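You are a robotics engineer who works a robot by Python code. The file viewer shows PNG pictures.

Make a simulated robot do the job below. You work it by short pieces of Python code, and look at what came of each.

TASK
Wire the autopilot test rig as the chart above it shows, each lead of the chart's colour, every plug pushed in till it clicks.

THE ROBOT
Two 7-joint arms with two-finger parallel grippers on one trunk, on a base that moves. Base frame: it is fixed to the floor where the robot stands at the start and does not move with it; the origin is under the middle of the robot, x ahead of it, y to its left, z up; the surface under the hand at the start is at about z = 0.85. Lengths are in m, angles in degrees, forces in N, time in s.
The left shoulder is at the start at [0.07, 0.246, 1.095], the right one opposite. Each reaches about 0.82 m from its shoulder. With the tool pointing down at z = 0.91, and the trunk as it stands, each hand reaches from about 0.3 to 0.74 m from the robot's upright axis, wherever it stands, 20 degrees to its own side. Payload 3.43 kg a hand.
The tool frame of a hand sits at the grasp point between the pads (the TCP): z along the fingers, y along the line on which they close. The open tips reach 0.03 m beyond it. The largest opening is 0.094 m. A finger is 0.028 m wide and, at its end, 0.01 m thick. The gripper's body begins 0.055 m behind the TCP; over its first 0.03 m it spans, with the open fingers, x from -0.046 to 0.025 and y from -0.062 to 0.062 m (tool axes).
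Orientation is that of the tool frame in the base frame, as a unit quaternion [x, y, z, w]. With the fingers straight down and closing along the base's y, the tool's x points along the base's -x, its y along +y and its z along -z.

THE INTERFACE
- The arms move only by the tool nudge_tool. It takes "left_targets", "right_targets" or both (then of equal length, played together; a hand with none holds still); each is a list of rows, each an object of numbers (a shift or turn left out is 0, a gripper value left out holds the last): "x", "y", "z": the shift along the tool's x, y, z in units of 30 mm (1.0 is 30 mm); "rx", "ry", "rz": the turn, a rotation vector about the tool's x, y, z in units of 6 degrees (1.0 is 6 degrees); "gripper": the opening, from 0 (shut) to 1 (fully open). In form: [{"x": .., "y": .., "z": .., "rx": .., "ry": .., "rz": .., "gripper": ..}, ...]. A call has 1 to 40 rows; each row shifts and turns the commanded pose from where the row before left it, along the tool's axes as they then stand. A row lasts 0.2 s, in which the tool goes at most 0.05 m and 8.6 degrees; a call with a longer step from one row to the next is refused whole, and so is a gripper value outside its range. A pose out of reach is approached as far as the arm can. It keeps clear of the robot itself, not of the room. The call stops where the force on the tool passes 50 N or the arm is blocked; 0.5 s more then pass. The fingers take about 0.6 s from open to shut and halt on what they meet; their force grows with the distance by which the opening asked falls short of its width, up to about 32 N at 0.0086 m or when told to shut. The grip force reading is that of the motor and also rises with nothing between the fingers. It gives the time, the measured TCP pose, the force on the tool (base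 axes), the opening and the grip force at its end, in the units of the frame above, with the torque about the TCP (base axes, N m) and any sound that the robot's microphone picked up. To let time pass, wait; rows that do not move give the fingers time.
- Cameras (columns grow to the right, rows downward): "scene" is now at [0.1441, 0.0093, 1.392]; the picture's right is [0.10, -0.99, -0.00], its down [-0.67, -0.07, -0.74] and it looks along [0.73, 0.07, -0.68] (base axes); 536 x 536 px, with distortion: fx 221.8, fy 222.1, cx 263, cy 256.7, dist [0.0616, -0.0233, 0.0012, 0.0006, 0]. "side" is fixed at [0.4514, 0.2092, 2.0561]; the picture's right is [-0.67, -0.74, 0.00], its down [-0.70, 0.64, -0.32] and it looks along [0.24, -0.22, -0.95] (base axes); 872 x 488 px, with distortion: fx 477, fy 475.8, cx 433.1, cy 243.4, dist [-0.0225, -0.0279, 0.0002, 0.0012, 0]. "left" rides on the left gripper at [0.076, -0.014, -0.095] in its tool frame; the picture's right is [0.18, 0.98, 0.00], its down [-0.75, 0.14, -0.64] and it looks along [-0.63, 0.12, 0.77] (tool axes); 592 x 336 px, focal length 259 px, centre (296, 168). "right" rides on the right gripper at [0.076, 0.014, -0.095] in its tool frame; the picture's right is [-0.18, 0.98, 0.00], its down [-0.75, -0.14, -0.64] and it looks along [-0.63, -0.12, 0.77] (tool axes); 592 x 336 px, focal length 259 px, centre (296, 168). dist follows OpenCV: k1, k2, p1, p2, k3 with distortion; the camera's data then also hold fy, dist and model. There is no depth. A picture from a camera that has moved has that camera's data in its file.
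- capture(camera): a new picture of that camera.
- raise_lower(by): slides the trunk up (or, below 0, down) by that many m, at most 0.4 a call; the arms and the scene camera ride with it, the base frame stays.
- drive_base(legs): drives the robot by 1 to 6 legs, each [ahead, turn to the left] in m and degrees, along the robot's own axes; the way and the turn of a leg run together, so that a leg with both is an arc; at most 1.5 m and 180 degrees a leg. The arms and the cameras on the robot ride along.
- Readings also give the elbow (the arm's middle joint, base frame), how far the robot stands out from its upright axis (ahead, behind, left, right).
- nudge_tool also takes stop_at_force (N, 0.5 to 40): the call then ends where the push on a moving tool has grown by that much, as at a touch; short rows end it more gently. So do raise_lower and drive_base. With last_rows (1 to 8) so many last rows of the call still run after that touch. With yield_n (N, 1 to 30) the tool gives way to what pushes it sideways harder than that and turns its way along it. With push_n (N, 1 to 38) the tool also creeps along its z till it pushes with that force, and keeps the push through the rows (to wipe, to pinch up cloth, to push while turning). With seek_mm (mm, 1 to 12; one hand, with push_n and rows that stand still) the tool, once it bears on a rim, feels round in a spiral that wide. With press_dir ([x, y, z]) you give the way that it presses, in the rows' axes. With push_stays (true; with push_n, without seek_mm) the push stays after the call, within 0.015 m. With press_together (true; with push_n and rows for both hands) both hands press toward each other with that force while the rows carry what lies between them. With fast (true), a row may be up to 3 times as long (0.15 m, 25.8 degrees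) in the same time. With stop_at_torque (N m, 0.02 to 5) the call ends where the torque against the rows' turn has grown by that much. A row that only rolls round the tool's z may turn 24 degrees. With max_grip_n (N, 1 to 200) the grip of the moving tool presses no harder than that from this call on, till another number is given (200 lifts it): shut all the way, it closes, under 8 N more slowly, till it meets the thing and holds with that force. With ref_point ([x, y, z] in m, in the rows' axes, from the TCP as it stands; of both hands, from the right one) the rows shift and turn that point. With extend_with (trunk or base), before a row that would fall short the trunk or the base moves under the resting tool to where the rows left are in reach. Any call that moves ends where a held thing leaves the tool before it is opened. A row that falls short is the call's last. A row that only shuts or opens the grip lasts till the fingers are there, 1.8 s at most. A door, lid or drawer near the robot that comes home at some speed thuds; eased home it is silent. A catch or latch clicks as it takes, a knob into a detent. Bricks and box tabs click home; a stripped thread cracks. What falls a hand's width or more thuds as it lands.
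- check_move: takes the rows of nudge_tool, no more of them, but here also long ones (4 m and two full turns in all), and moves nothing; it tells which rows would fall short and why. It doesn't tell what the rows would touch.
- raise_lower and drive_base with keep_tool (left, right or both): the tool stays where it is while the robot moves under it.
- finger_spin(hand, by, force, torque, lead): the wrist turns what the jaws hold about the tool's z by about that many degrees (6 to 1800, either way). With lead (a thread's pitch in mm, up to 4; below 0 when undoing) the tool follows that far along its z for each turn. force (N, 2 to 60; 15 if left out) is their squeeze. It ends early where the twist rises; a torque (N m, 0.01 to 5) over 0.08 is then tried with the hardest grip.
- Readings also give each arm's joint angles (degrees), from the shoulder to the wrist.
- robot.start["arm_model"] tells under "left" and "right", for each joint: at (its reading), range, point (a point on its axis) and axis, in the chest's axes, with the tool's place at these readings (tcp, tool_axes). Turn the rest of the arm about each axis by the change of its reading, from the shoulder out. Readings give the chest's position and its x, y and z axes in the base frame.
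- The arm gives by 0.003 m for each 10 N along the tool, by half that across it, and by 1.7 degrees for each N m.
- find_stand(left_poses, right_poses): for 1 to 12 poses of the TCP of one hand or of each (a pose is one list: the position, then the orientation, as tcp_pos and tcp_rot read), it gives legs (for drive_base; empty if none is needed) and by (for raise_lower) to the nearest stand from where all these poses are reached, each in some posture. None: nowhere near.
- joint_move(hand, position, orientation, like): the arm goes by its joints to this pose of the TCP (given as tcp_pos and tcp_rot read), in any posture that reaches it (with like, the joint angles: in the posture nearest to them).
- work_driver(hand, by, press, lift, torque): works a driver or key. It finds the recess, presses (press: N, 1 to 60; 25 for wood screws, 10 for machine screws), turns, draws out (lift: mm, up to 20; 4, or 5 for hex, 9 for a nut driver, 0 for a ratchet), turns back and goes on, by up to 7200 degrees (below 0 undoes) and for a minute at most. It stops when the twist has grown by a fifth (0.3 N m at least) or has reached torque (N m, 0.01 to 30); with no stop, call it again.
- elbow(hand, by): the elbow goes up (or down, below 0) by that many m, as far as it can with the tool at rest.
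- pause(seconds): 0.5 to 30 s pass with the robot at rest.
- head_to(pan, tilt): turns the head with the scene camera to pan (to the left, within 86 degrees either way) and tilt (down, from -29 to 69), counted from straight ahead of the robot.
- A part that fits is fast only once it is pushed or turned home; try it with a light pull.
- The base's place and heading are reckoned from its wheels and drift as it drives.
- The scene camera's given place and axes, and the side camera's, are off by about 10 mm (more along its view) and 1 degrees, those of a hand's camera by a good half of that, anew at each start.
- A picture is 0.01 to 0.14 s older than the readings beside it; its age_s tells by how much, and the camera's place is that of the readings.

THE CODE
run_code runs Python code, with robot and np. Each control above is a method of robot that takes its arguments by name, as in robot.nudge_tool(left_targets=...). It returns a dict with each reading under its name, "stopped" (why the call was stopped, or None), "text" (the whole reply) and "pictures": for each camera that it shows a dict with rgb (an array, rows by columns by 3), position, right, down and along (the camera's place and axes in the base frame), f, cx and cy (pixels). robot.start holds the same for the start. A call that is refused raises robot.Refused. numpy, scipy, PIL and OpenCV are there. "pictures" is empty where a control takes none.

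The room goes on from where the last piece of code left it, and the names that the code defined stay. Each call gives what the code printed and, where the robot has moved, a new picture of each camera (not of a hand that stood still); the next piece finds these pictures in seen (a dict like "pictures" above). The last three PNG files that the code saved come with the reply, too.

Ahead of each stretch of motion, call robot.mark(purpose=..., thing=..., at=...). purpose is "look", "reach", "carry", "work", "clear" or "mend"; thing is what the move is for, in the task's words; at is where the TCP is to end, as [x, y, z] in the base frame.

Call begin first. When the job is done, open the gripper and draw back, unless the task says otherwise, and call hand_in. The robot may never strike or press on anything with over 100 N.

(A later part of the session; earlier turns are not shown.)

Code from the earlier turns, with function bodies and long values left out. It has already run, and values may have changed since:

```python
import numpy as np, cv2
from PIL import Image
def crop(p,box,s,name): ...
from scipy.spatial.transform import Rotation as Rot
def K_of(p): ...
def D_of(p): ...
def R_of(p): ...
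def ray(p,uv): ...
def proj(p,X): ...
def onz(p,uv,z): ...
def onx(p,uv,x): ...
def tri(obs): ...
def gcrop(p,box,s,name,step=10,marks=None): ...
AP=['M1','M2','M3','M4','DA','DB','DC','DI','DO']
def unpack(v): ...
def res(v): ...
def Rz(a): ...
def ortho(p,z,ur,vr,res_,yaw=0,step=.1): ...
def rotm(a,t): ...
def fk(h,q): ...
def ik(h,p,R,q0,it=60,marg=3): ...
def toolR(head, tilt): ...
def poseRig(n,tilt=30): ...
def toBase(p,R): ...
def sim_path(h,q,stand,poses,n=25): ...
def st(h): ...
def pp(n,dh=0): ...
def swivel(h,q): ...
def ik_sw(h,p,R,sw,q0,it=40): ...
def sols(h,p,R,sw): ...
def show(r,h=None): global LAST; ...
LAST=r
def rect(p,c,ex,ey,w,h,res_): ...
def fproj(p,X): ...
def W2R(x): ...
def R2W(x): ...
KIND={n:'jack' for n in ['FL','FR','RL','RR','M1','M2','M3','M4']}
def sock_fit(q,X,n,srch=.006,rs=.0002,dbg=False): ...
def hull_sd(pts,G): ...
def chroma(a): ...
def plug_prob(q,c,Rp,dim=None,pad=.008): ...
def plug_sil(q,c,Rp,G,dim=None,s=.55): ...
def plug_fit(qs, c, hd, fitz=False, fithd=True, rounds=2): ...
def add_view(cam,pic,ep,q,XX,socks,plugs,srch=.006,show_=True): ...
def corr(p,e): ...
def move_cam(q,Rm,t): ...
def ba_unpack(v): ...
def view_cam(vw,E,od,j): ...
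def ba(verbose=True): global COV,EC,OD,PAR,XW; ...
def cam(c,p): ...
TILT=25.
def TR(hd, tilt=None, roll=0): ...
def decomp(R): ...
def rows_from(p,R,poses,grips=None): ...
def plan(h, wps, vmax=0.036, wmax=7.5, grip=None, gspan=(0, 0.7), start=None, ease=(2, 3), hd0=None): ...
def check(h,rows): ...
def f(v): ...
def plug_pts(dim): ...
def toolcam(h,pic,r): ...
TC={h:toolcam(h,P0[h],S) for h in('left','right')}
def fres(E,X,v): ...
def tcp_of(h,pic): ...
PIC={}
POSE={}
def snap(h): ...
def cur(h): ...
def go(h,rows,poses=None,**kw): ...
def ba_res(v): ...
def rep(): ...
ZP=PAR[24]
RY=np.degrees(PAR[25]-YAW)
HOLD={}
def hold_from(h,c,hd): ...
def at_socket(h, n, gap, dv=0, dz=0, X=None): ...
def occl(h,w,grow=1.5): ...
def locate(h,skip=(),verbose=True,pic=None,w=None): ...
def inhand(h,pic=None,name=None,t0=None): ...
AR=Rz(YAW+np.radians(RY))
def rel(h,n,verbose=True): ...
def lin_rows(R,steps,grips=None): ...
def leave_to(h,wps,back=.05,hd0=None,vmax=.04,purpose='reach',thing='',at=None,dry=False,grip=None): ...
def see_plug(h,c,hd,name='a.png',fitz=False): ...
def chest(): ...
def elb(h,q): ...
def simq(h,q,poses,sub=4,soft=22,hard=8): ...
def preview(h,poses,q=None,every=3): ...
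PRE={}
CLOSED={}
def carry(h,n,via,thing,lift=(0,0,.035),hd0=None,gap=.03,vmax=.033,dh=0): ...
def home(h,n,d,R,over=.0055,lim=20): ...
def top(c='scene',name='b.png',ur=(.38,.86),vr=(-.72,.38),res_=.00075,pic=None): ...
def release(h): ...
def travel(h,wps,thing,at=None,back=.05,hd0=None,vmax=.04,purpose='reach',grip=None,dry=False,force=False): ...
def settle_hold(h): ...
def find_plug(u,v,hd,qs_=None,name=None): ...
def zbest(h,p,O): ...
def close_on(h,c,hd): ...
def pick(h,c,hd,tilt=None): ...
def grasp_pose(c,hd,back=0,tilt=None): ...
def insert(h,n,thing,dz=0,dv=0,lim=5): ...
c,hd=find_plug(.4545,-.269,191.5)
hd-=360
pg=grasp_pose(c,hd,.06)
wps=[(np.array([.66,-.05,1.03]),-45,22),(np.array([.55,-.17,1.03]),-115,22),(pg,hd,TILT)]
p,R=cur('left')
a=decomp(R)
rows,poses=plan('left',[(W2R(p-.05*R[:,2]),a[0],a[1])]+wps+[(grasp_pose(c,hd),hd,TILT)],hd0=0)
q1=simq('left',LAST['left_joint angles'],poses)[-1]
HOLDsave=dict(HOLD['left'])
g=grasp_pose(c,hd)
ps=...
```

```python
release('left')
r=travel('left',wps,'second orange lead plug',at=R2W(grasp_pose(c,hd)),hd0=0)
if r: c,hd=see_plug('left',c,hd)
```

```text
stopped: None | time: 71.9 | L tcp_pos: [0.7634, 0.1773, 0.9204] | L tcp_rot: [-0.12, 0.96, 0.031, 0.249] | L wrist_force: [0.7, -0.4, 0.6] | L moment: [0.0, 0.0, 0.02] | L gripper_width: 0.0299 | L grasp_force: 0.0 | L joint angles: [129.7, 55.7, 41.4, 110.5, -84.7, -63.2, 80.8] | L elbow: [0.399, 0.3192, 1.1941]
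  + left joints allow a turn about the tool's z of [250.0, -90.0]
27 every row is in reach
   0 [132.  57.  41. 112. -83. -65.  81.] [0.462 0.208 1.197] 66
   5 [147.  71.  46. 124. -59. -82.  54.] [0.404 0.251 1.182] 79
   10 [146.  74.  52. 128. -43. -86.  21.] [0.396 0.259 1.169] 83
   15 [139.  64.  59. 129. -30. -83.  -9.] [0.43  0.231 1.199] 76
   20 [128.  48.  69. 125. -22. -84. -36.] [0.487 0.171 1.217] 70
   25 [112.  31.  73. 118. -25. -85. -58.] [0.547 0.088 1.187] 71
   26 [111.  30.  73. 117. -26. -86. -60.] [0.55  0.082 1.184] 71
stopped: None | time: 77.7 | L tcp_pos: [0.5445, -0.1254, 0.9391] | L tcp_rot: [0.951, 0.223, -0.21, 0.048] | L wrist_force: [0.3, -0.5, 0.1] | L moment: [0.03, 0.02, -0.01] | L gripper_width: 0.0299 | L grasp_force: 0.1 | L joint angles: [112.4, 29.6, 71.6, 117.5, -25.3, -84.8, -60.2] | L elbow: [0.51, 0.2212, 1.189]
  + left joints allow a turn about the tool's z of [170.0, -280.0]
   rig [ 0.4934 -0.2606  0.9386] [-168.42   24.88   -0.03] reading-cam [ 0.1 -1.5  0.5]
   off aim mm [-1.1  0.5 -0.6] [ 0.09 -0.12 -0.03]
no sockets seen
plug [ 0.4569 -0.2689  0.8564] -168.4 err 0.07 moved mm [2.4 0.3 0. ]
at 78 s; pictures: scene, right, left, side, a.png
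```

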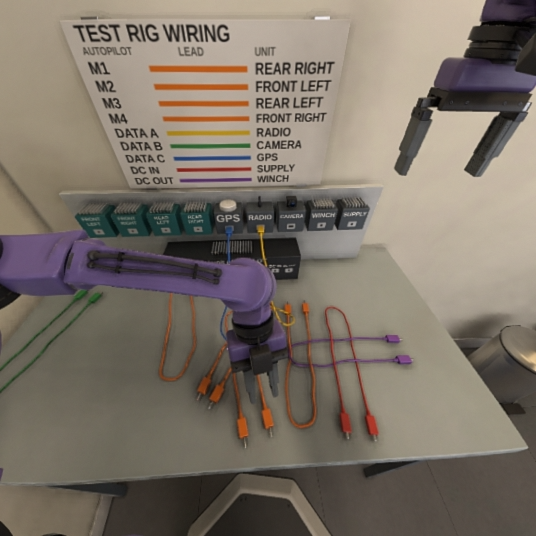

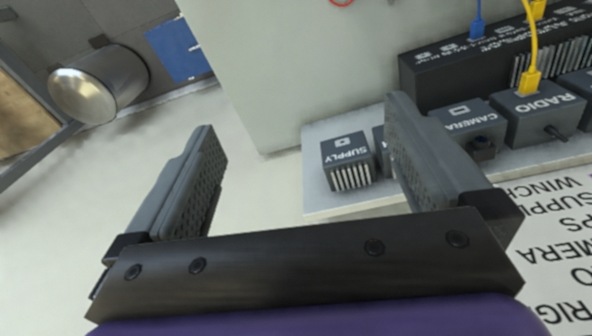

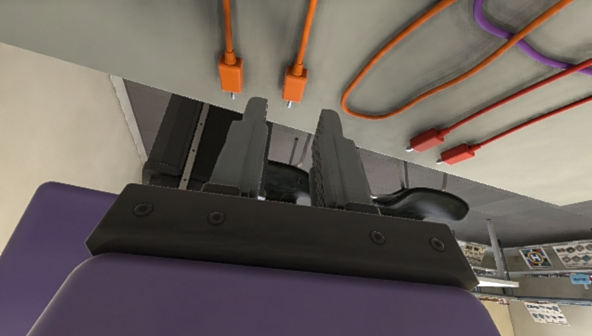

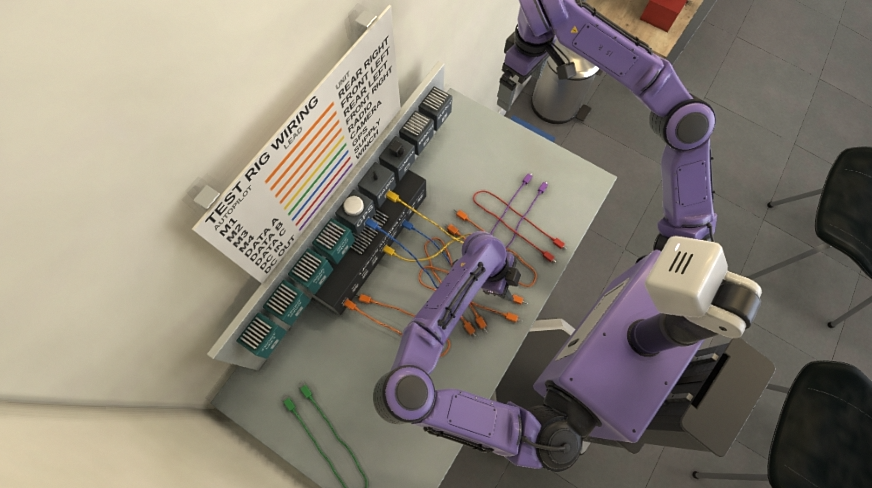

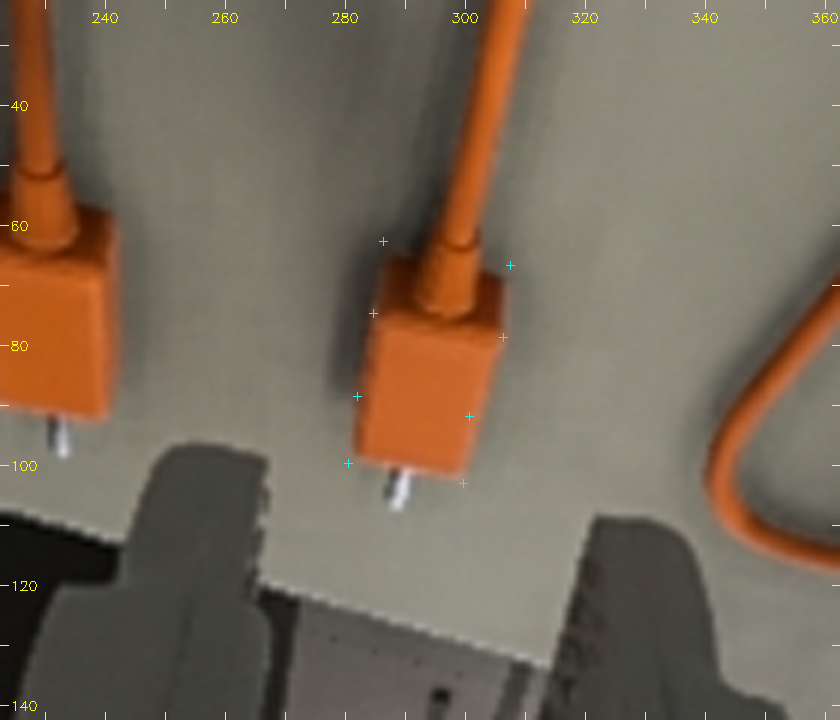

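```python
if pick('left',c,hd): carry('left','M4',[(np.array([.54,-.18,.99]),-100,TILT),(np.array([.66,-.105,.96]),-28,TILT)],'second orange lead plug to M4',lift=(.005,0,.045),hd0=hd,gap=.032,dh=5)
```

```text
stopped: None | time: 79.3 | L tcp_pos: [0.5257, -0.1368, 0.8853] | L tcp_rot: [0.951, 0.224, -0.21, 0.049] | L wrist_force: [-1.0, 0.2, -0.5] | L moment: [0.0, -0.02, 0.01] | L gripper_width: 0.0299 | L grasp_force: 0.0 | L joint angles: [106.4, 26.9, 68.7, 119.7, -35.9, -76.8, -59.5] | L elbow: [0.5223, 0.2118, 1.1622]
  + left joints allow a turn about the tool's z of [170.0, -260.0]
   rig [ 0.4712 -0.2664  0.8847] [-168.35   24.91   -0.05] reading-cam [ 1.2 -1.8  0.6]
   off aim mm [-0.9 -0.6 -0. ] [ 0.06 -0.09 -0.05]
no sockets seen
fingertips in plug frame mm [-3.   1.4  1.4] turn 0.4 err 0.13 force [-1.0, 0.2, -0.5]
stopped: None | time: 79.8 | L tcp_pos: [0.5258, -0.1369, 0.8852] | L tcp_rot: [0.951, 0.224, -0.21, 0.049] | L wrist_force: [-0.3, -0.2, 0.4] | L moment: [0.0, 0.04, 0.0] | L gripper_width: 0.0145 | L grasp_force: 32.1 | L joint angles: [106.3, 26.9, 68.7, 119.6, -36.0, -76.8, -59.5] | L elbow: [0.5223, 0.2118, 1.1622]
  + left_mean force [0.18, 0.24, -0.03]
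  + right_mean force [-0.17, -0.13, -0.06]
  + left joints allow a turn about the tool's z of [170.0, -260.0]
   rig [ 0.4714 -0.2666  0.8845] [-168.34   24.92   -0.05] reading-cam [ 1.1 -1.7  0.7]
no sockets seen
inhand (array([-0.0038,  0.    ,  0.0333]), array([ 1.8,  0. , -0. ]), array([-0.09, -0.11]))
HOLD {'t': array([-0.0038,  0.    ,  0.0333]), 'tilt': np.float64(24.91570661814862)} plug frame [ 17.4584   0.     -28.5557]
26 every row is in reach
   0 [108.  28.  69. 120. -34. -77. -58.] [0.558 0.071 1.17 ] 71
   5 [122.  43.  68. 128. -29. -73. -37.] [0.51  0.147 1.211] 69
   10 [135.  60.  57. 136. -39. -68.  -9.] [0.448 0.215 1.205] 71
   15 [144.  68.  47. 138. -57. -68.  26.] [0.415 0.243 1.188] 74
   20 [143.  59.  40. 131. -73. -65.  66.] [0.436 0.217 1.217] 66
   25 [131.  32.  42. 110. -74. -61.  96.] [0.511 0.106 1.248] 50
stopped: None | time: 85.6 | L tcp_pos: [0.7607, 0.0467, 0.92] | L tcp_rot: [-0.122, 0.969, 0.026, 0.212] | L wrist_force: [0.3, -0.2, 0.0] | L moment: [0.04, 0.02, -0.03] | L gripper_width: 0.0145 | L grasp_force: 32.4 | L joint angles: [131.6, 31.3, 41.3, 109.7, -73.1, -60.0, 95.1] | L elbow: [0.4636, 0.2303, 1.2518]
  + left joints allow a turn about the tool's z of [270.0, -150.0]
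   rig [ 0.7458 -0.151   0.9212] [-0.63 24.66  0.04] reading-cam [ 1.1 -0.8 -1.2]
   off aim mm [-0.2 -0.2 -1.7] [-0.24 -0.25  0.04]
inhand (array([-0.0041,  0.    ,  0.0334]), array([ 0.28,  0.  , -0.  ]), array([-0.17, -0.18]))
located by ['M2', 'DB', 'DI'] shift mm [ 0.4  0.1 -0.4] deg [-0.11  0.02 -0.01] rms px 0.05
shoulder rel socket mm [-31.88  -0.13  -2.17] angles [-0.26 -0.27 -0.07]
at 86 s; pictures: scene, left, side, a.png
```

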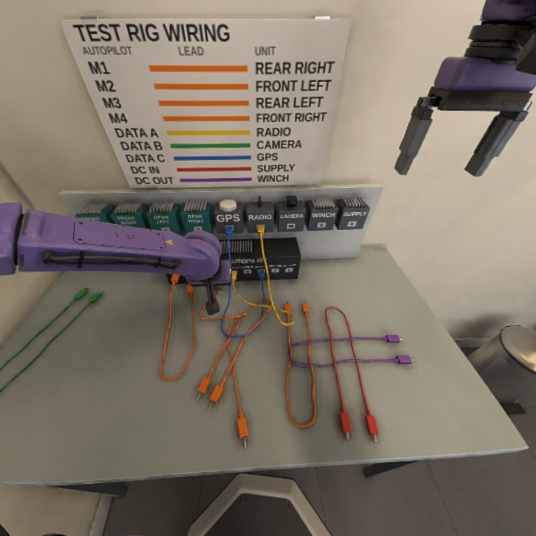

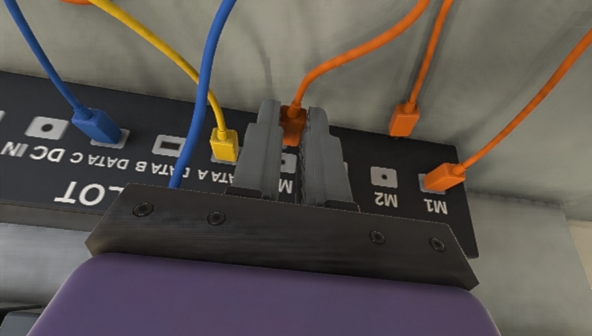

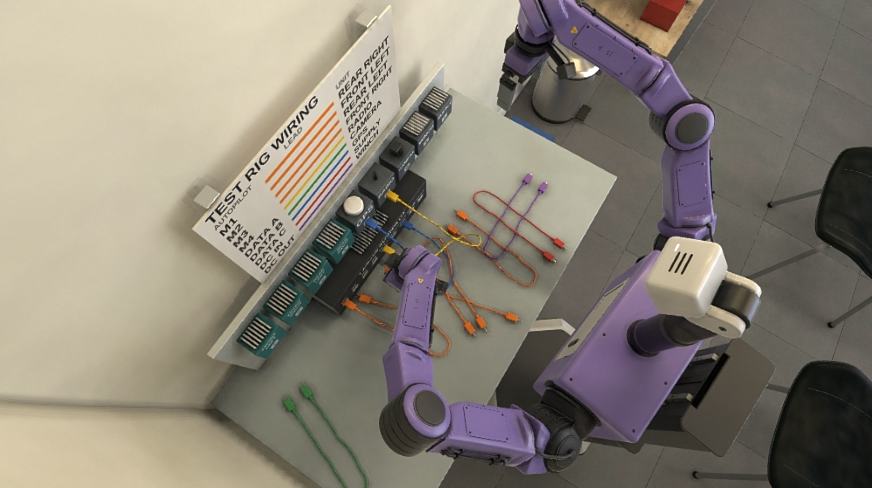

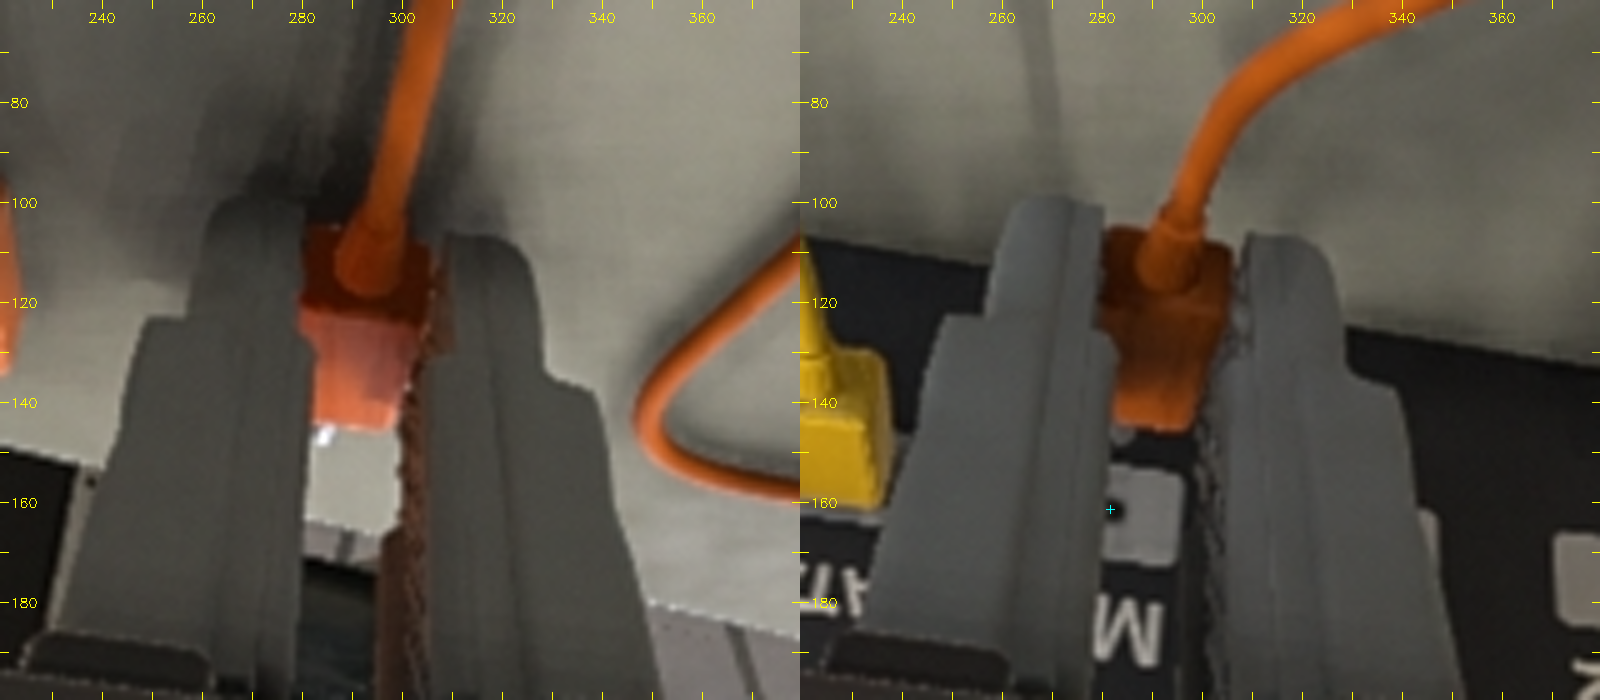

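```python
settle_hold('left')
def tip_px(h,L=.0265):
    H=HOLD[h]; q=corr(TC[h],EC[h]); Rp=toolR(0,H['tilt']).T; return fproj(q,H['t']+Rp[:,0]*L)[0]
print(tip_px('left'))
gcrop(PIC['left'],(265,130,310,175),20,'b.png',marks=[tip_px('left')])
if np.linalg.norm(tip_px('left')-[284.3,146.8])<1.8: ok=insert('left','M4','second orange lead plug into M4',dv=.0002)
```

```text
[284.4607 146.9972]
stopped: stopped in row 9 (left hand): the force on the tool changed by as much as was asked; the commanded pose now lies on the row's line, as far along as the tool got | time: 87.9 | L tcp_pos: [0.7814, 0.0524, 0.9223] | L tcp_rot: [-0.127, 0.968, 0.029, 0.215] | L wrist_force: [0.8, 0.6, -2.9] | L moment: [-0.05, 0.11, -0.05] | L gripper_width: 0.0148 | L grasp_force: 32.4 | L joint angles: [129.4, 30.8, 42.5, 105.2, -72.1, -60.5, 92.5] | L elbow: [0.4711, 0.2259, 1.2452]
  + left joints allow a turn about the tool's z of [270.0, -150.0]
  + stopped in row 9 (left hand) the force on the tool changed by as much as was asked; the commanded pose now lies on the row's line, as far along as the tool got
   rig [ 0.7677 -0.1506  0.9238] [-0.22 25.07 -0.06] reading-cam [ 0.6 -1.1 -1.5]
located by ['M2', 'DB'] shift mm [-0.4  0.2 -1.1] deg [-0.06  0.03  0.05] rms px 0.02
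shoulder rel socket mm [-10.39   0.6   -0.07] angles [ 0.22  0.13 -0.12]
inhand (array([-0.0036,  0.    ,  0.0332]), array([-0.35,  0.  , -0.  ]), array([-0.01,  0.  ]))
stopped: None | time: 90.7 | L tcp_pos: [0.7909, 0.0566, 0.9233] | L tcp_rot: [-0.126, 0.969, 0.027, 0.209] | L wrist_force: [-10.7, -2.5, -3.5] | L moment: [-0.09, 0.39, 0.02] | L gripper_width: 0.0148 | L grasp_force: 31.8 | L joint angles: [128.0, 30.0, 42.9, 101.7, -69.8, -60.6, 89.2] | L elbow: [0.4799, 0.2266, 1.2387]
  + left joints allow a turn about the tool's z of [260.0, -150.0]
  + heard snap
   rig [ 0.7785 -0.1495  0.9243] [-0.26 24.38  0.01] reading-cam [ 0.1 -0.5 -1. ]
located by ['M2', 'DB'] shift mm [-0.6 -1.  -1.1] deg [-0.06  0.03 -0.01] rms px 0.02
shoulder rel socket mm [-0.25  0.48  0.25] angles [ 0.12 -0.56 -0.05]
inhand (array([-0.0035,  0.    ,  0.0331]), array([-0.45,  0.  ,  0.  ]), array([-0.05, -0.03]))
CLICKED
at 91 s; pictures: scene, left, side, b.png, a.png
```

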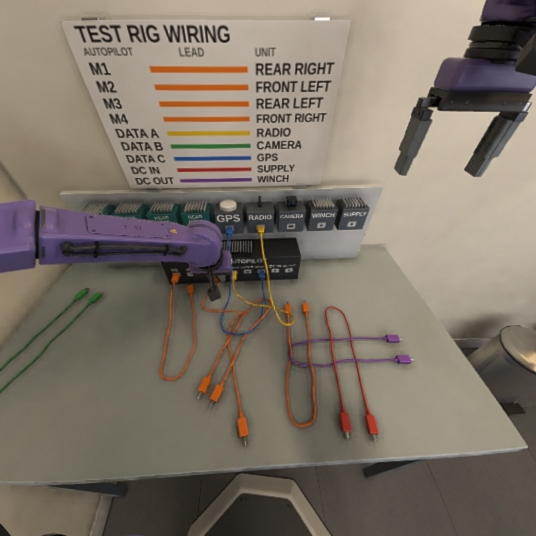

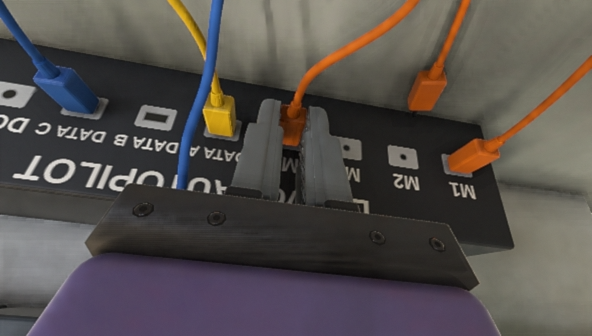

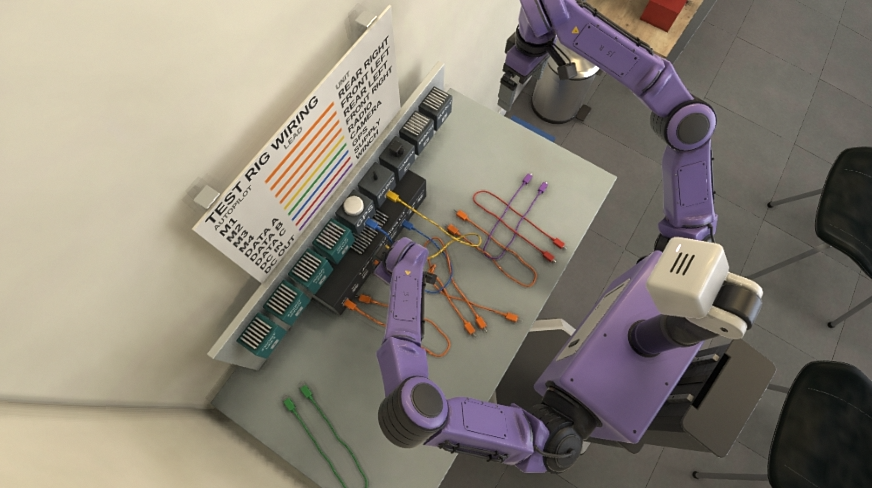

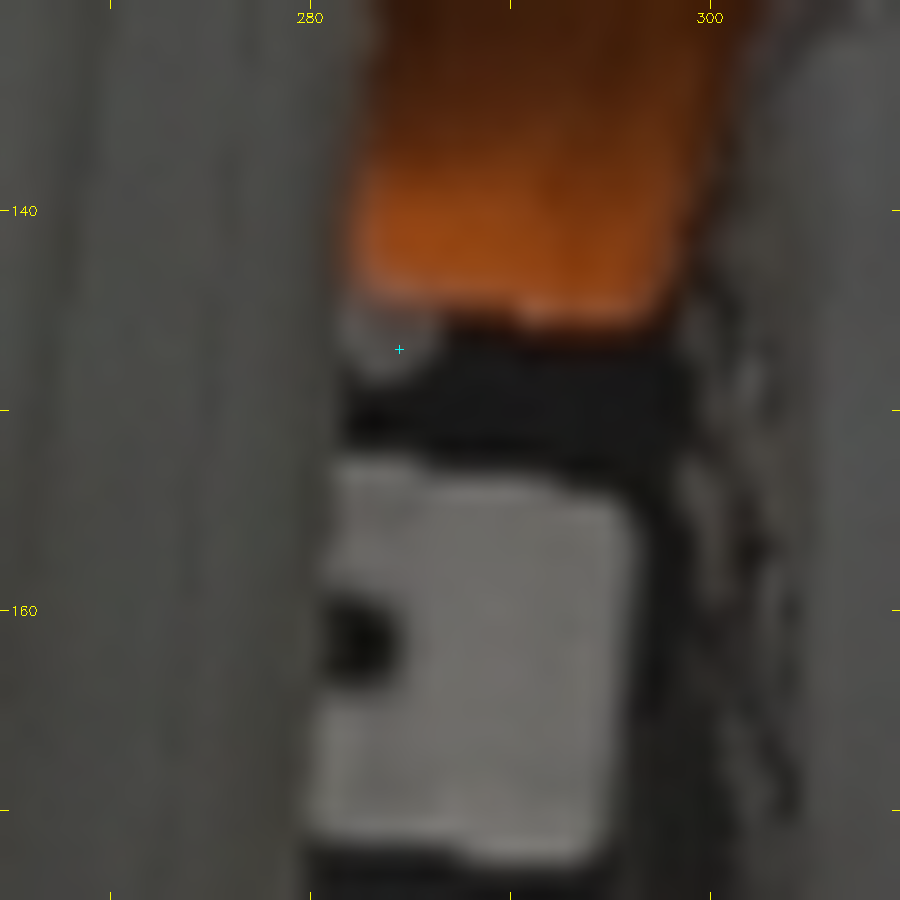

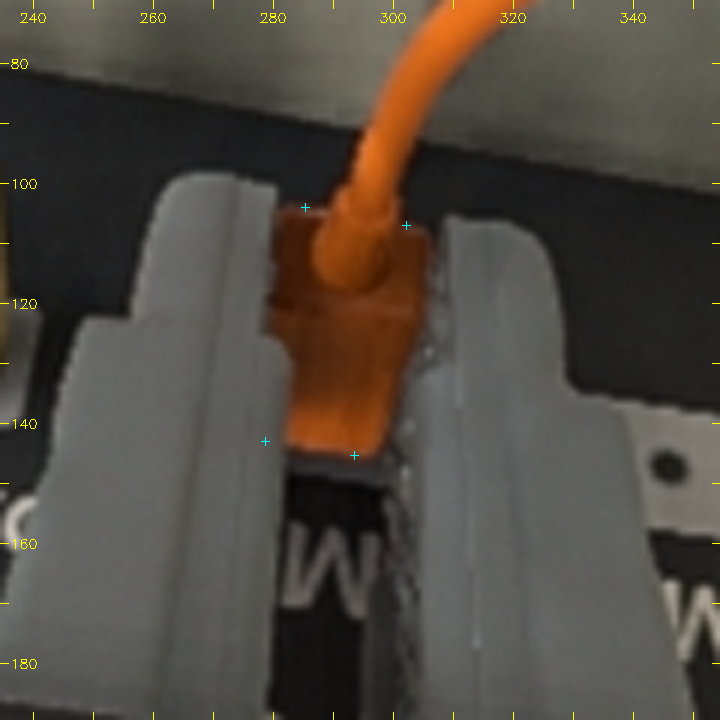

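```python
qs=cam('scene',seen['scene']); qd=cam('side',seen['side'])
gcrop(seen['scene'],(215,215,335,375),7,'a.png'); gcrop(seen['side'],(380,180,510,300),9,'b.png')
for a,b in [((294,318),(477,235)),((286,323.5),(478,245)),((274,306),(455,238))]:
    X,e=tri([(qs,np.array(a,float)),(qd,np.array(b,float))]); print(W2R(X),e)
cD1,hD1=find_plug(.697,-.344,0); cD2,hD2=find_plug(.698,-.393,0)
```

```text
[ 0.6223 -0.3433  0.9226] [array([-0.7,  0.4]), array([ 0.2, -0.7])]
[ 0.6066 -0.3212  0.9259] [array([-1.1,  0.7]), array([ 0.2, -1.1])]
[ 0.6643 -0.3041  0.9173] [array([ 0.7, -0.5]), array([-0.1,  0.9])]
plug [ 0.6927 -0.3429  0.8564] -6.4 0.172
plug [ 0.6944 -0.3936  0.8564] -6.9 0.076
at 91 s; pictures: a.png, b.png
```

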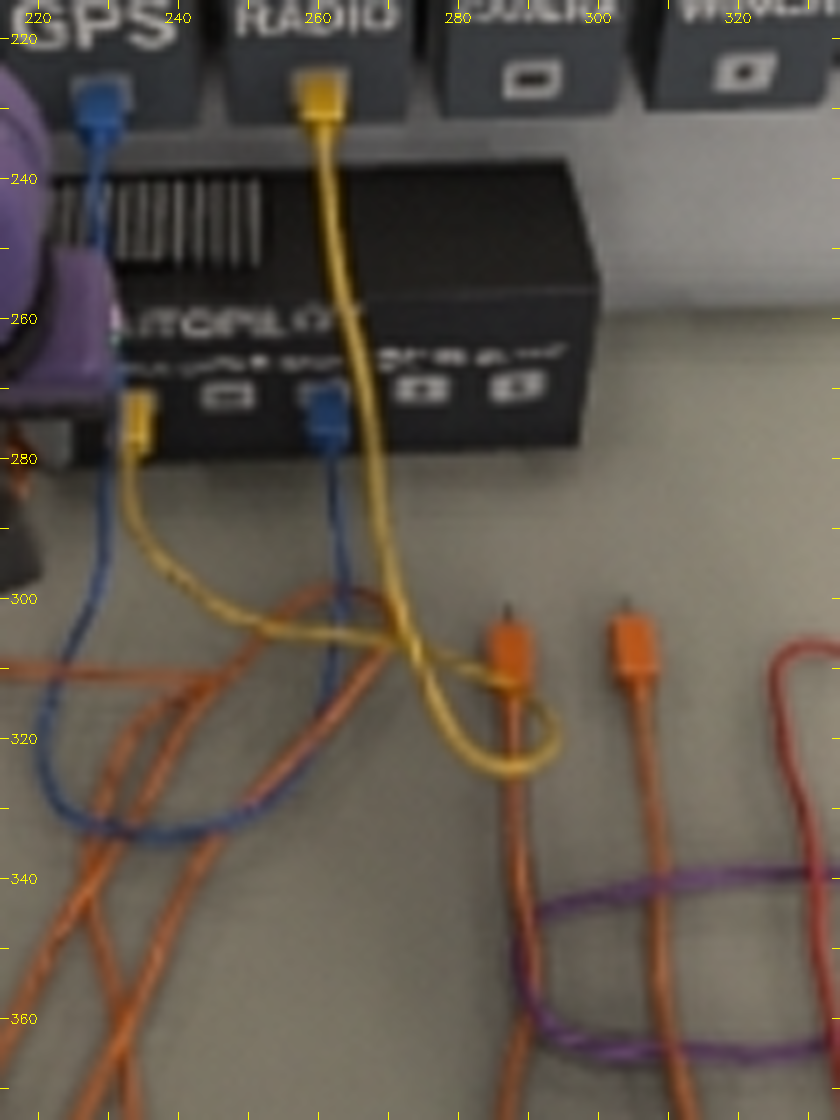

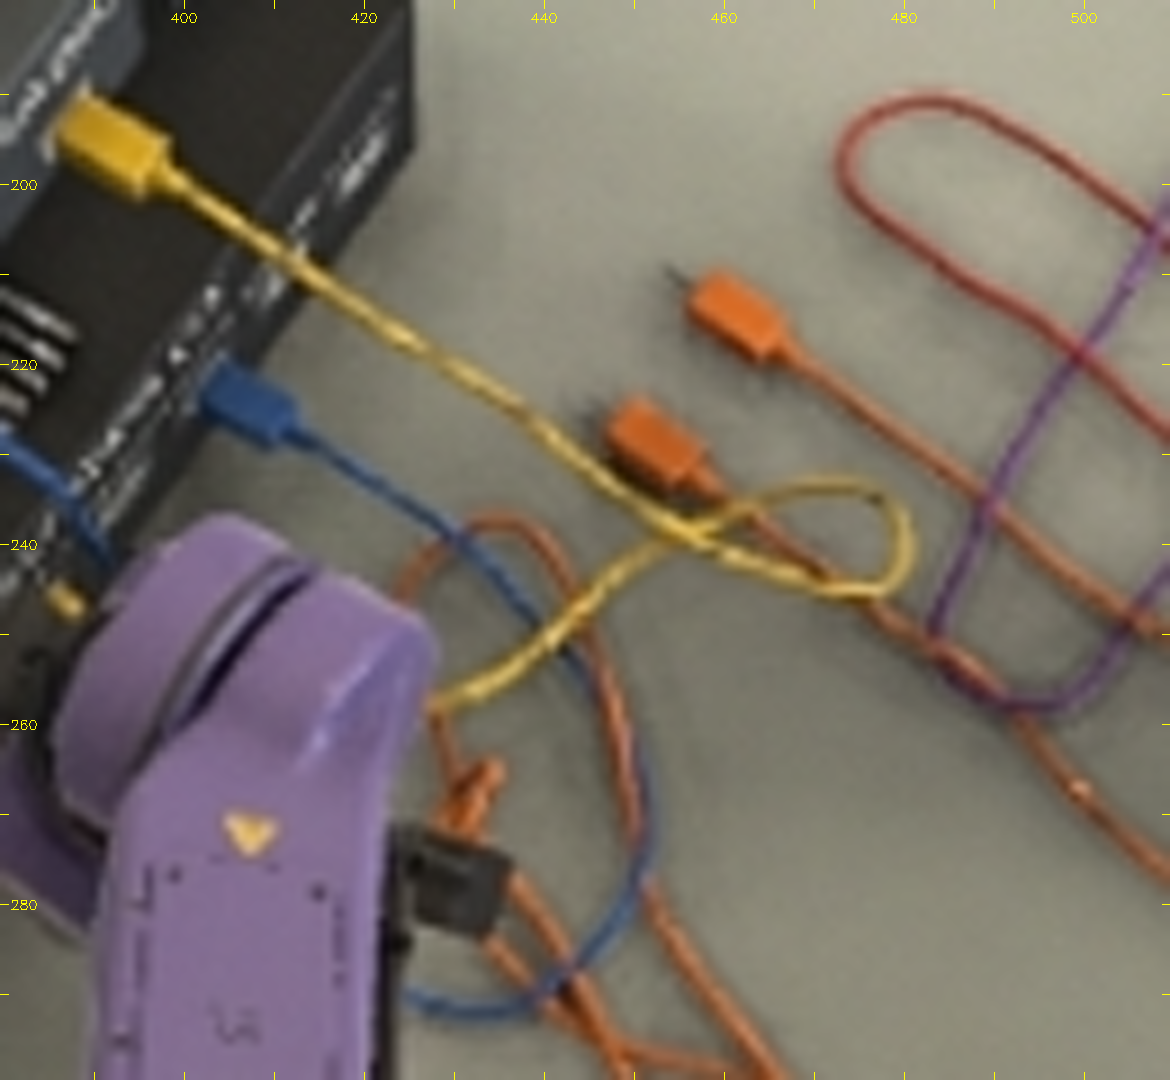

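```python
c=R2W([.695,-.3435,ZP]); hd=-4
release('left')
pg=grasp_pose(c,hd)+[-.006,-.002,.068]
r=travel('left',[(np.array([.715,-.19,1.075]),-2,TILT),(np.array([.69,-.335,1.07]),hd,TILT),(pg,hd,TILT)],'third orange lead plug',at=R2W(grasp_pose(c,hd)),back=.08)
if r: c,hd=see_plug('left',c,hd)
```

```text
stopped: None | time: 91.6 | L tcp_pos: [0.7946, 0.0568, 0.9238] | L tcp_rot: [-0.125, 0.968, 0.027, 0.217] | L wrist_force: [-0.5, 0.5, 1.2] | L moment: [0.01, 0.0, 0.01] | L gripper_width: 0.03 | L grasp_force: 0.0 | L joint angles: [128.1, 29.9, 42.8, 101.7, -70.8, -60.1, 89.6] | L elbow: [0.4799, 0.2259, 1.2378]
  + left joints allow a turn about the tool's z of [260.0, -150.0]
14 every row is in reach
   0 [130.  31.  43. 103. -69. -61.  90.] [0.514 0.098 1.247] 50
   5 [146.  27.  52. 105. -46. -77.  91.] [0.466 0.084 1.308] 46
   10 [138.   3.  56.  94. -47. -71. 101.] [ 0.49 -0.04  1.3 ] 36
   13 [134.  -0.  52.  97. -55. -63. 106.] [ 0.502 -0.057  1.283] 35
stopped: None | time: 95.1 | L tcp_pos: [0.741, -0.1586, 0.9533] | L tcp_rot: [-0.094, 0.972, 0.022, 0.214] | L wrist_force: [0.7, -0.2, 0.0] | L moment: [-0.03, 0.02, 0.02] | L gripper_width: 0.03 | L grasp_force: 0.0 | L joint angles: [133.7, -0.2, 52.5, 97.0, -54.5, -63.5, 105.5] | L elbow: [0.4995, 0.0739, 1.2837]
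  + left joints allow a turn about the tool's z of [290.0, -80.0]
   rig [ 0.6732 -0.3436  0.9543] [-3.97 24.74  0.09] reading-cam [ 1.5 -1.4 -1. ]
   off aim mm [-0.3  0.8  1.6] [ 0.03 -0.26  0.09]
located by ['M2'] shift mm [ 0.3 -0.2  0.1] deg [ 0.02 -0.03 -0.09] rms px 0.02
plug [ 0.6934 -0.3438  0.8564] -6.1 err 0.185 moved mm [-1.6 -0.3  0. ]
at 95 s; pictures: scene, left, side, a.png
```

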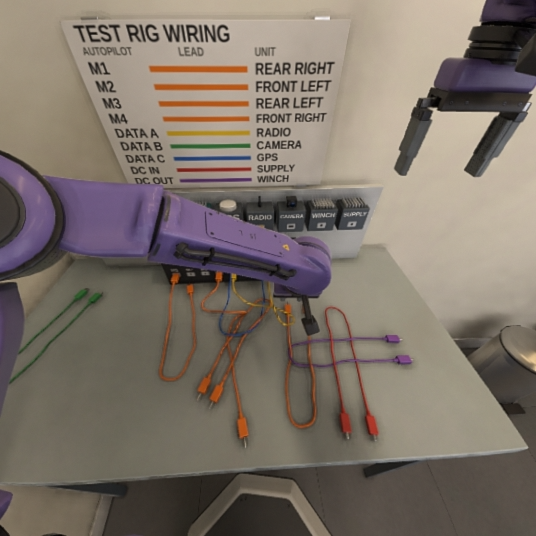

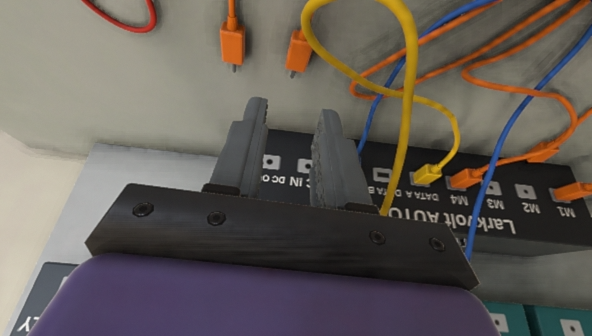

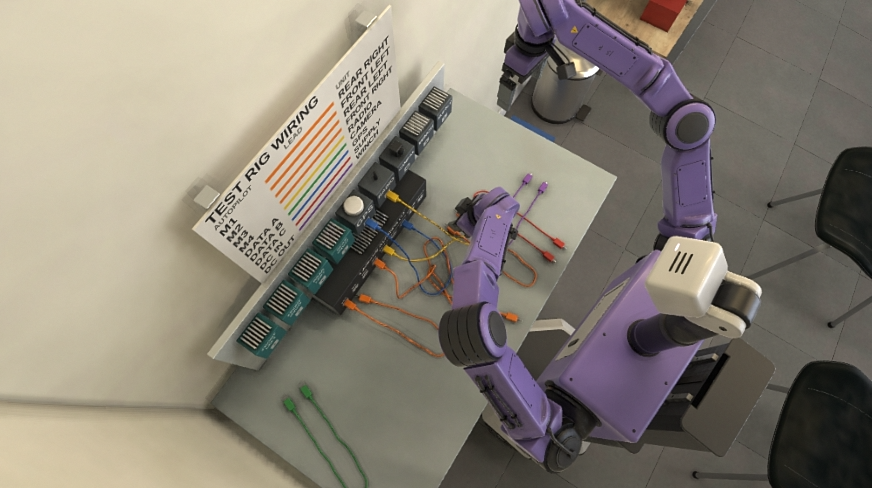

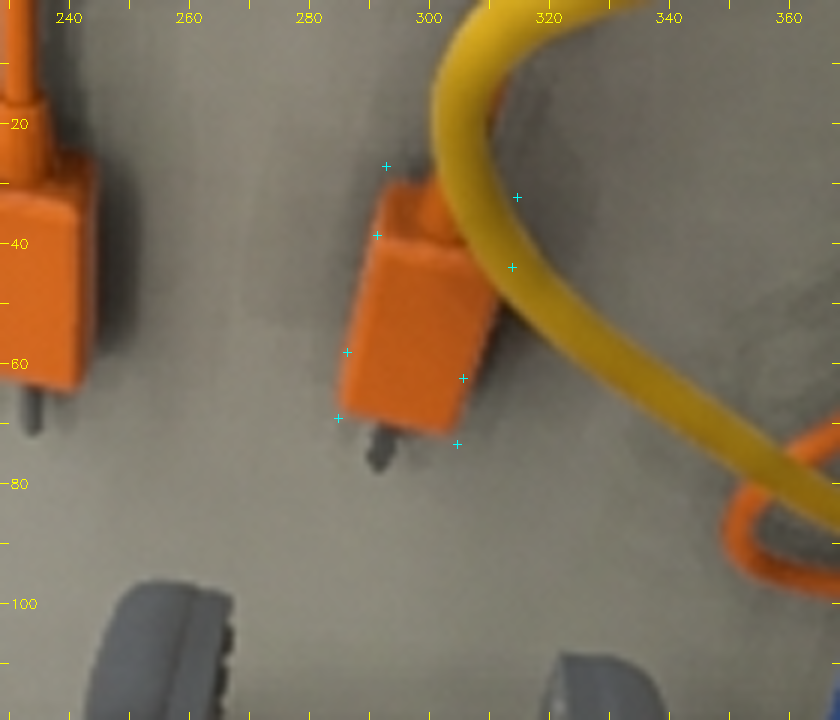

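```python
ok=pick('left',c,hd)
a=gcrop(PRE['left'],(220,40,380,200),5,None); b=gcrop(PIC['left'],(220,40,380,200),5,None); Image.fromarray(np.hstack([a,b])).save('a.png')
```

```text
stopped: None | time: 96.9 | L tcp_pos: [0.743, -0.1564, 0.8847] | L tcp_rot: [-0.079, 0.973, 0.016, 0.218] | L wrist_force: [0.7, -0.7, 1.0] | L moment: [-0.01, 0.02, -0.02] | L gripper_width: 0.03 | L grasp_force: 0.0 | L joint angles: [127.4, -3.7, 47.4, 97.2, -65.3, -54.9, 108.8] | L elbow: [0.5226, 0.0587, 1.2539]
  + left joints allow a turn about the tool's z of [290.0, -70.0]
   rig [ 0.6767 -0.3427  0.8838] [-5.76 25.17 -0.15] reading-cam [ 0.5 -0.7  0.9]
   off aim mm [-1.4 -0.6 -1. ] [ 0.35  0.17 -0.15]
located by ['M2'] shift mm [ 0.4 -0.4 -0.1] deg [-0.02  0.01 -0.15] rms px 0.02
fingertips in plug frame mm [-2.7 -1.7  0.1] turn 2.3 err 0.3 force [0.7, -0.7, 1.0]
NOT CLOSING
at 97 s; pictures: scene, left, side, a.png
```

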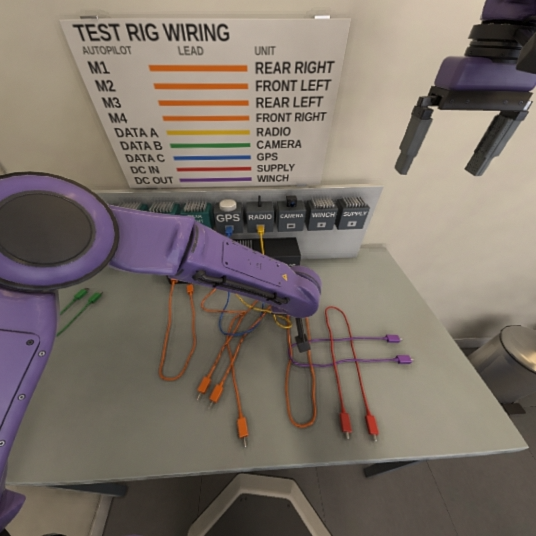

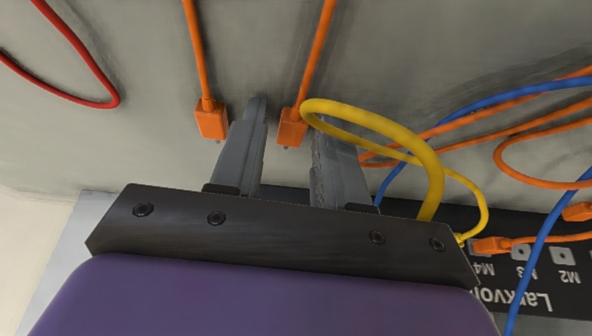

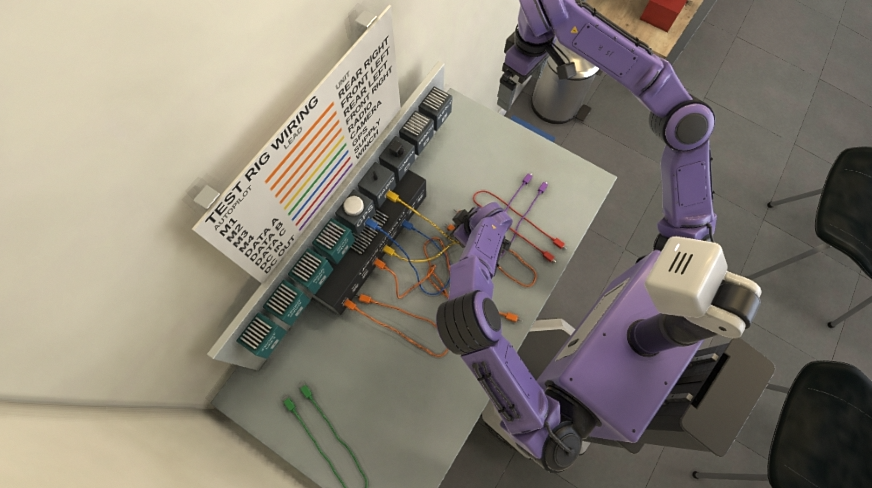

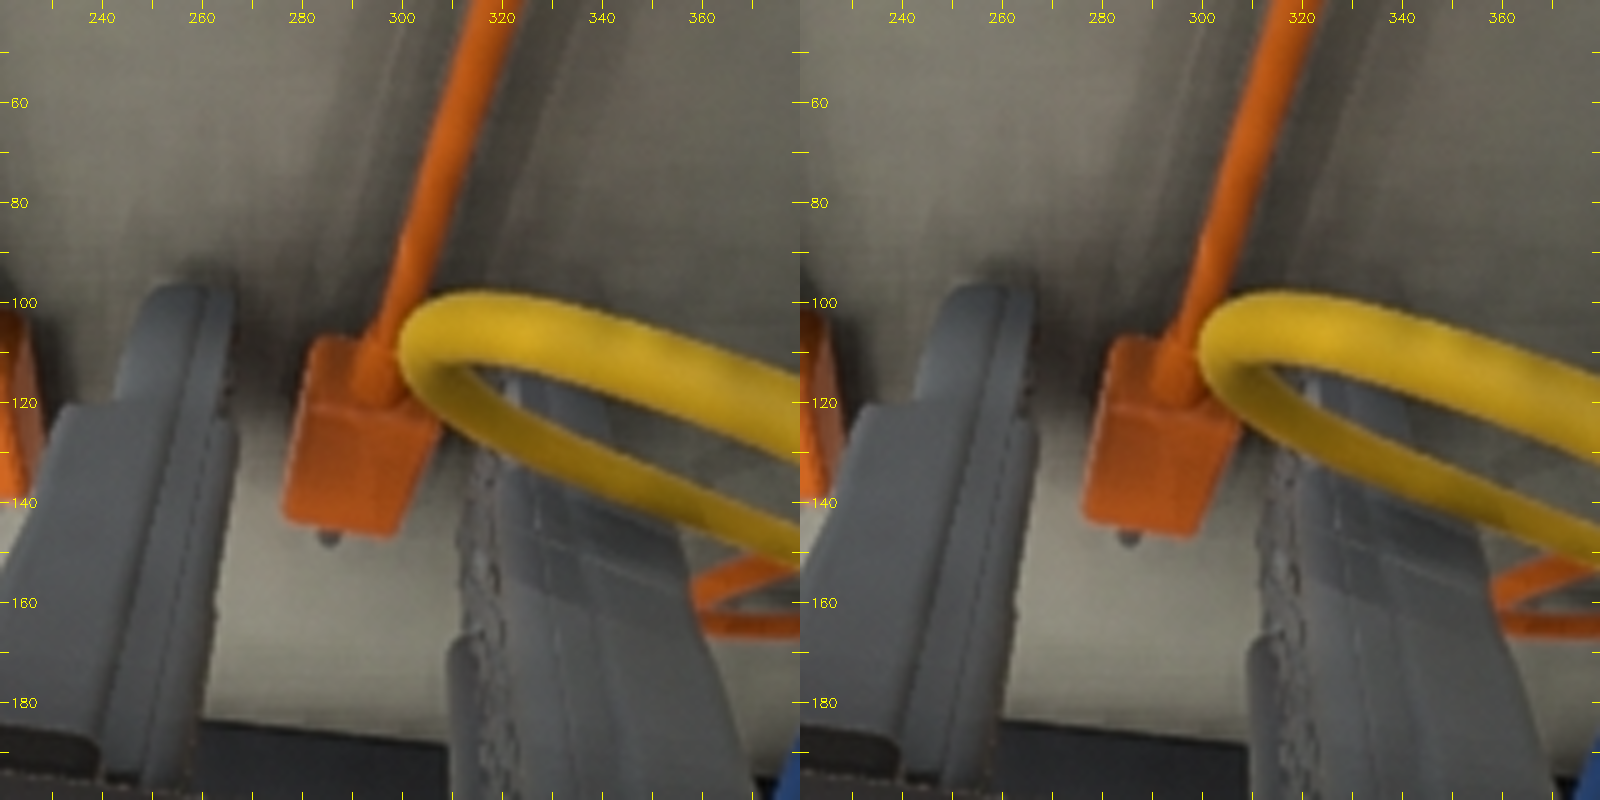

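```python
def close_manual(h,c):
    (p,R),q,O=locate(h); p=np.r_[p[:2],(p[2]+LAST[h+'_tcp_pos'][2])/2]
    r=go(h,[dict(gripper=0)])
    (p2,R2),q,O2=locate(h); POSE[h]=(p2,R2); p2=np.r_[p2[:2],(p2[2]+LAST[h+'_tcp_pos'][2])/2]; CLOSED[h]=PIC[h]
    tl=(decomp(R)[1]+decomp(R2)[1])/2; t=(np.r_[c[:2],ZP]-(p+p2)/2)@TR(decomp(R2)[0],tl); t[1]=0; HOLD[h]=dict(t=t,tilt=tl)
    o=inhand(h); print('inhand',o)
    if not np.isnan(o[0]).any() and abs(o[1][0])<3: HOLD[h]['t']=o[0]
    print('HOLD',HOLD[h],'plug frame',HOLD[h]['t']@toolR(0,tl).T*1000)
    return .013<r[h+'_gripper_width']<.0175
if close_manual('left',c):
    carry('left','M3',[(np.array([.66,-.385,.99]),-8,TILT),(np.array([.67,-.31,1.075]),0,TILT),(np.array([.70,-.16,1.07]),6,TILT),(np.array([.735,-.105,.99]),2,TILT)],'third orange lead plug to M3',lift=(-.003,-.022,.04),gap=.032)
```

```text
located by ['M2'] shift mm [ 0.4 -0.4 -0.1] deg [-0.02  0.01 -0.15] rms px 0.02
stopped: None | time: 97.4 | L tcp_pos: [0.743, -0.1564, 0.8847] | L tcp_rot: [-0.079, 0.973, 0.016, 0.218] | L wrist_force: [-0.2, -0.4, 0.5] | L moment: [0.0, -0.01, -0.02] | L gripper_width: 0.0145 | L grasp_force: 32.0 | L joint angles: [127.4, -3.7, 47.4, 97.2, -65.3, -54.8, 108.8] | L elbow: [0.5226, 0.0587, 1.2539]
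  + left_mean force [0.25, -0.06, 0.12]
  + right_mean force [0.09, -0.19, -0.18]
  + left joints allow a turn about the tool's z of [290.0, -70.0]
   rig [ 0.6768 -0.3427  0.8838] [-5.77 25.18 -0.16] reading-cam [ 0.4 -0.7  0.9]
located by ['M2'] shift mm [ 0.4 -0.4 -0.1] deg [-0.03  0.02 -0.14] rms px 0.01
inhand (array([-0.0048,  0.    ,  0.033 ]), array([2.12, 0.  , 0.  ]), array([-0.29, -0.24]))
HOLD {'t': array([-0.0048,  0.    ,  0.033 ]), 'tilt': np.float64(25.160148097555748)} plug frame [ 18.3964   0.     -27.801 ]
20 every row is in reach
   0 [128.  -4.  49.  96. -63. -56. 108.] [ 0.516 -0.076  1.256] 34
   5 [138.   1.  60.  92. -44. -74. 101.] [ 0.485 -0.052  1.301] 37
   10 [149.  22.  53. 107. -43. -79. 102.] [0.457 0.061 1.322] 41
   15 [144.  41.  42. 114. -61. -72.  92.] [0.462 0.151 1.269] 54
   19 [134.  40.  39. 114. -76. -62.  92.] [0.494 0.142 1.239] 53
stopped: None | time: 101.9 | L tcp_pos: [0.7496, 0.0864, 0.9226] | L tcp_rot: [-0.123, 0.968, 0.029, 0.218] | L wrist_force: [0.7, 0.2, -0.5] | L moment: [0.02, -0.04, 0.01] | L gripper_width: 0.0145 | L grasp_force: 32.1 | L joint angles: [133.6, 39.1, 39.1, 113.2, -76.5, -60.9, 92.5] | L elbow: [0.4397, 0.2631, 1.2419]
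  + left joints allow a turn about the tool's z of [260.0, -170.0]
   rig [ 0.7456 -0.1104  0.9227] [-0.44 25.43  0.23] reading-cam [ 0.8 -0.1 -0.1]
   off aim mm [ 0.3 -1.8  0.6] [-0.06  0.26  0.23]
inhand (array([-0.0051,  0.    ,  0.0331]), array([0.33, 0.  , 0.  ]), array([-0.08, -0.09]))
no sockets seen
shoulder rel socket mm [-31.59  -1.67   0.68] angles [-0.06  0.26  0.23]
at 102 s; pictures: scene, left, side, a.png
```

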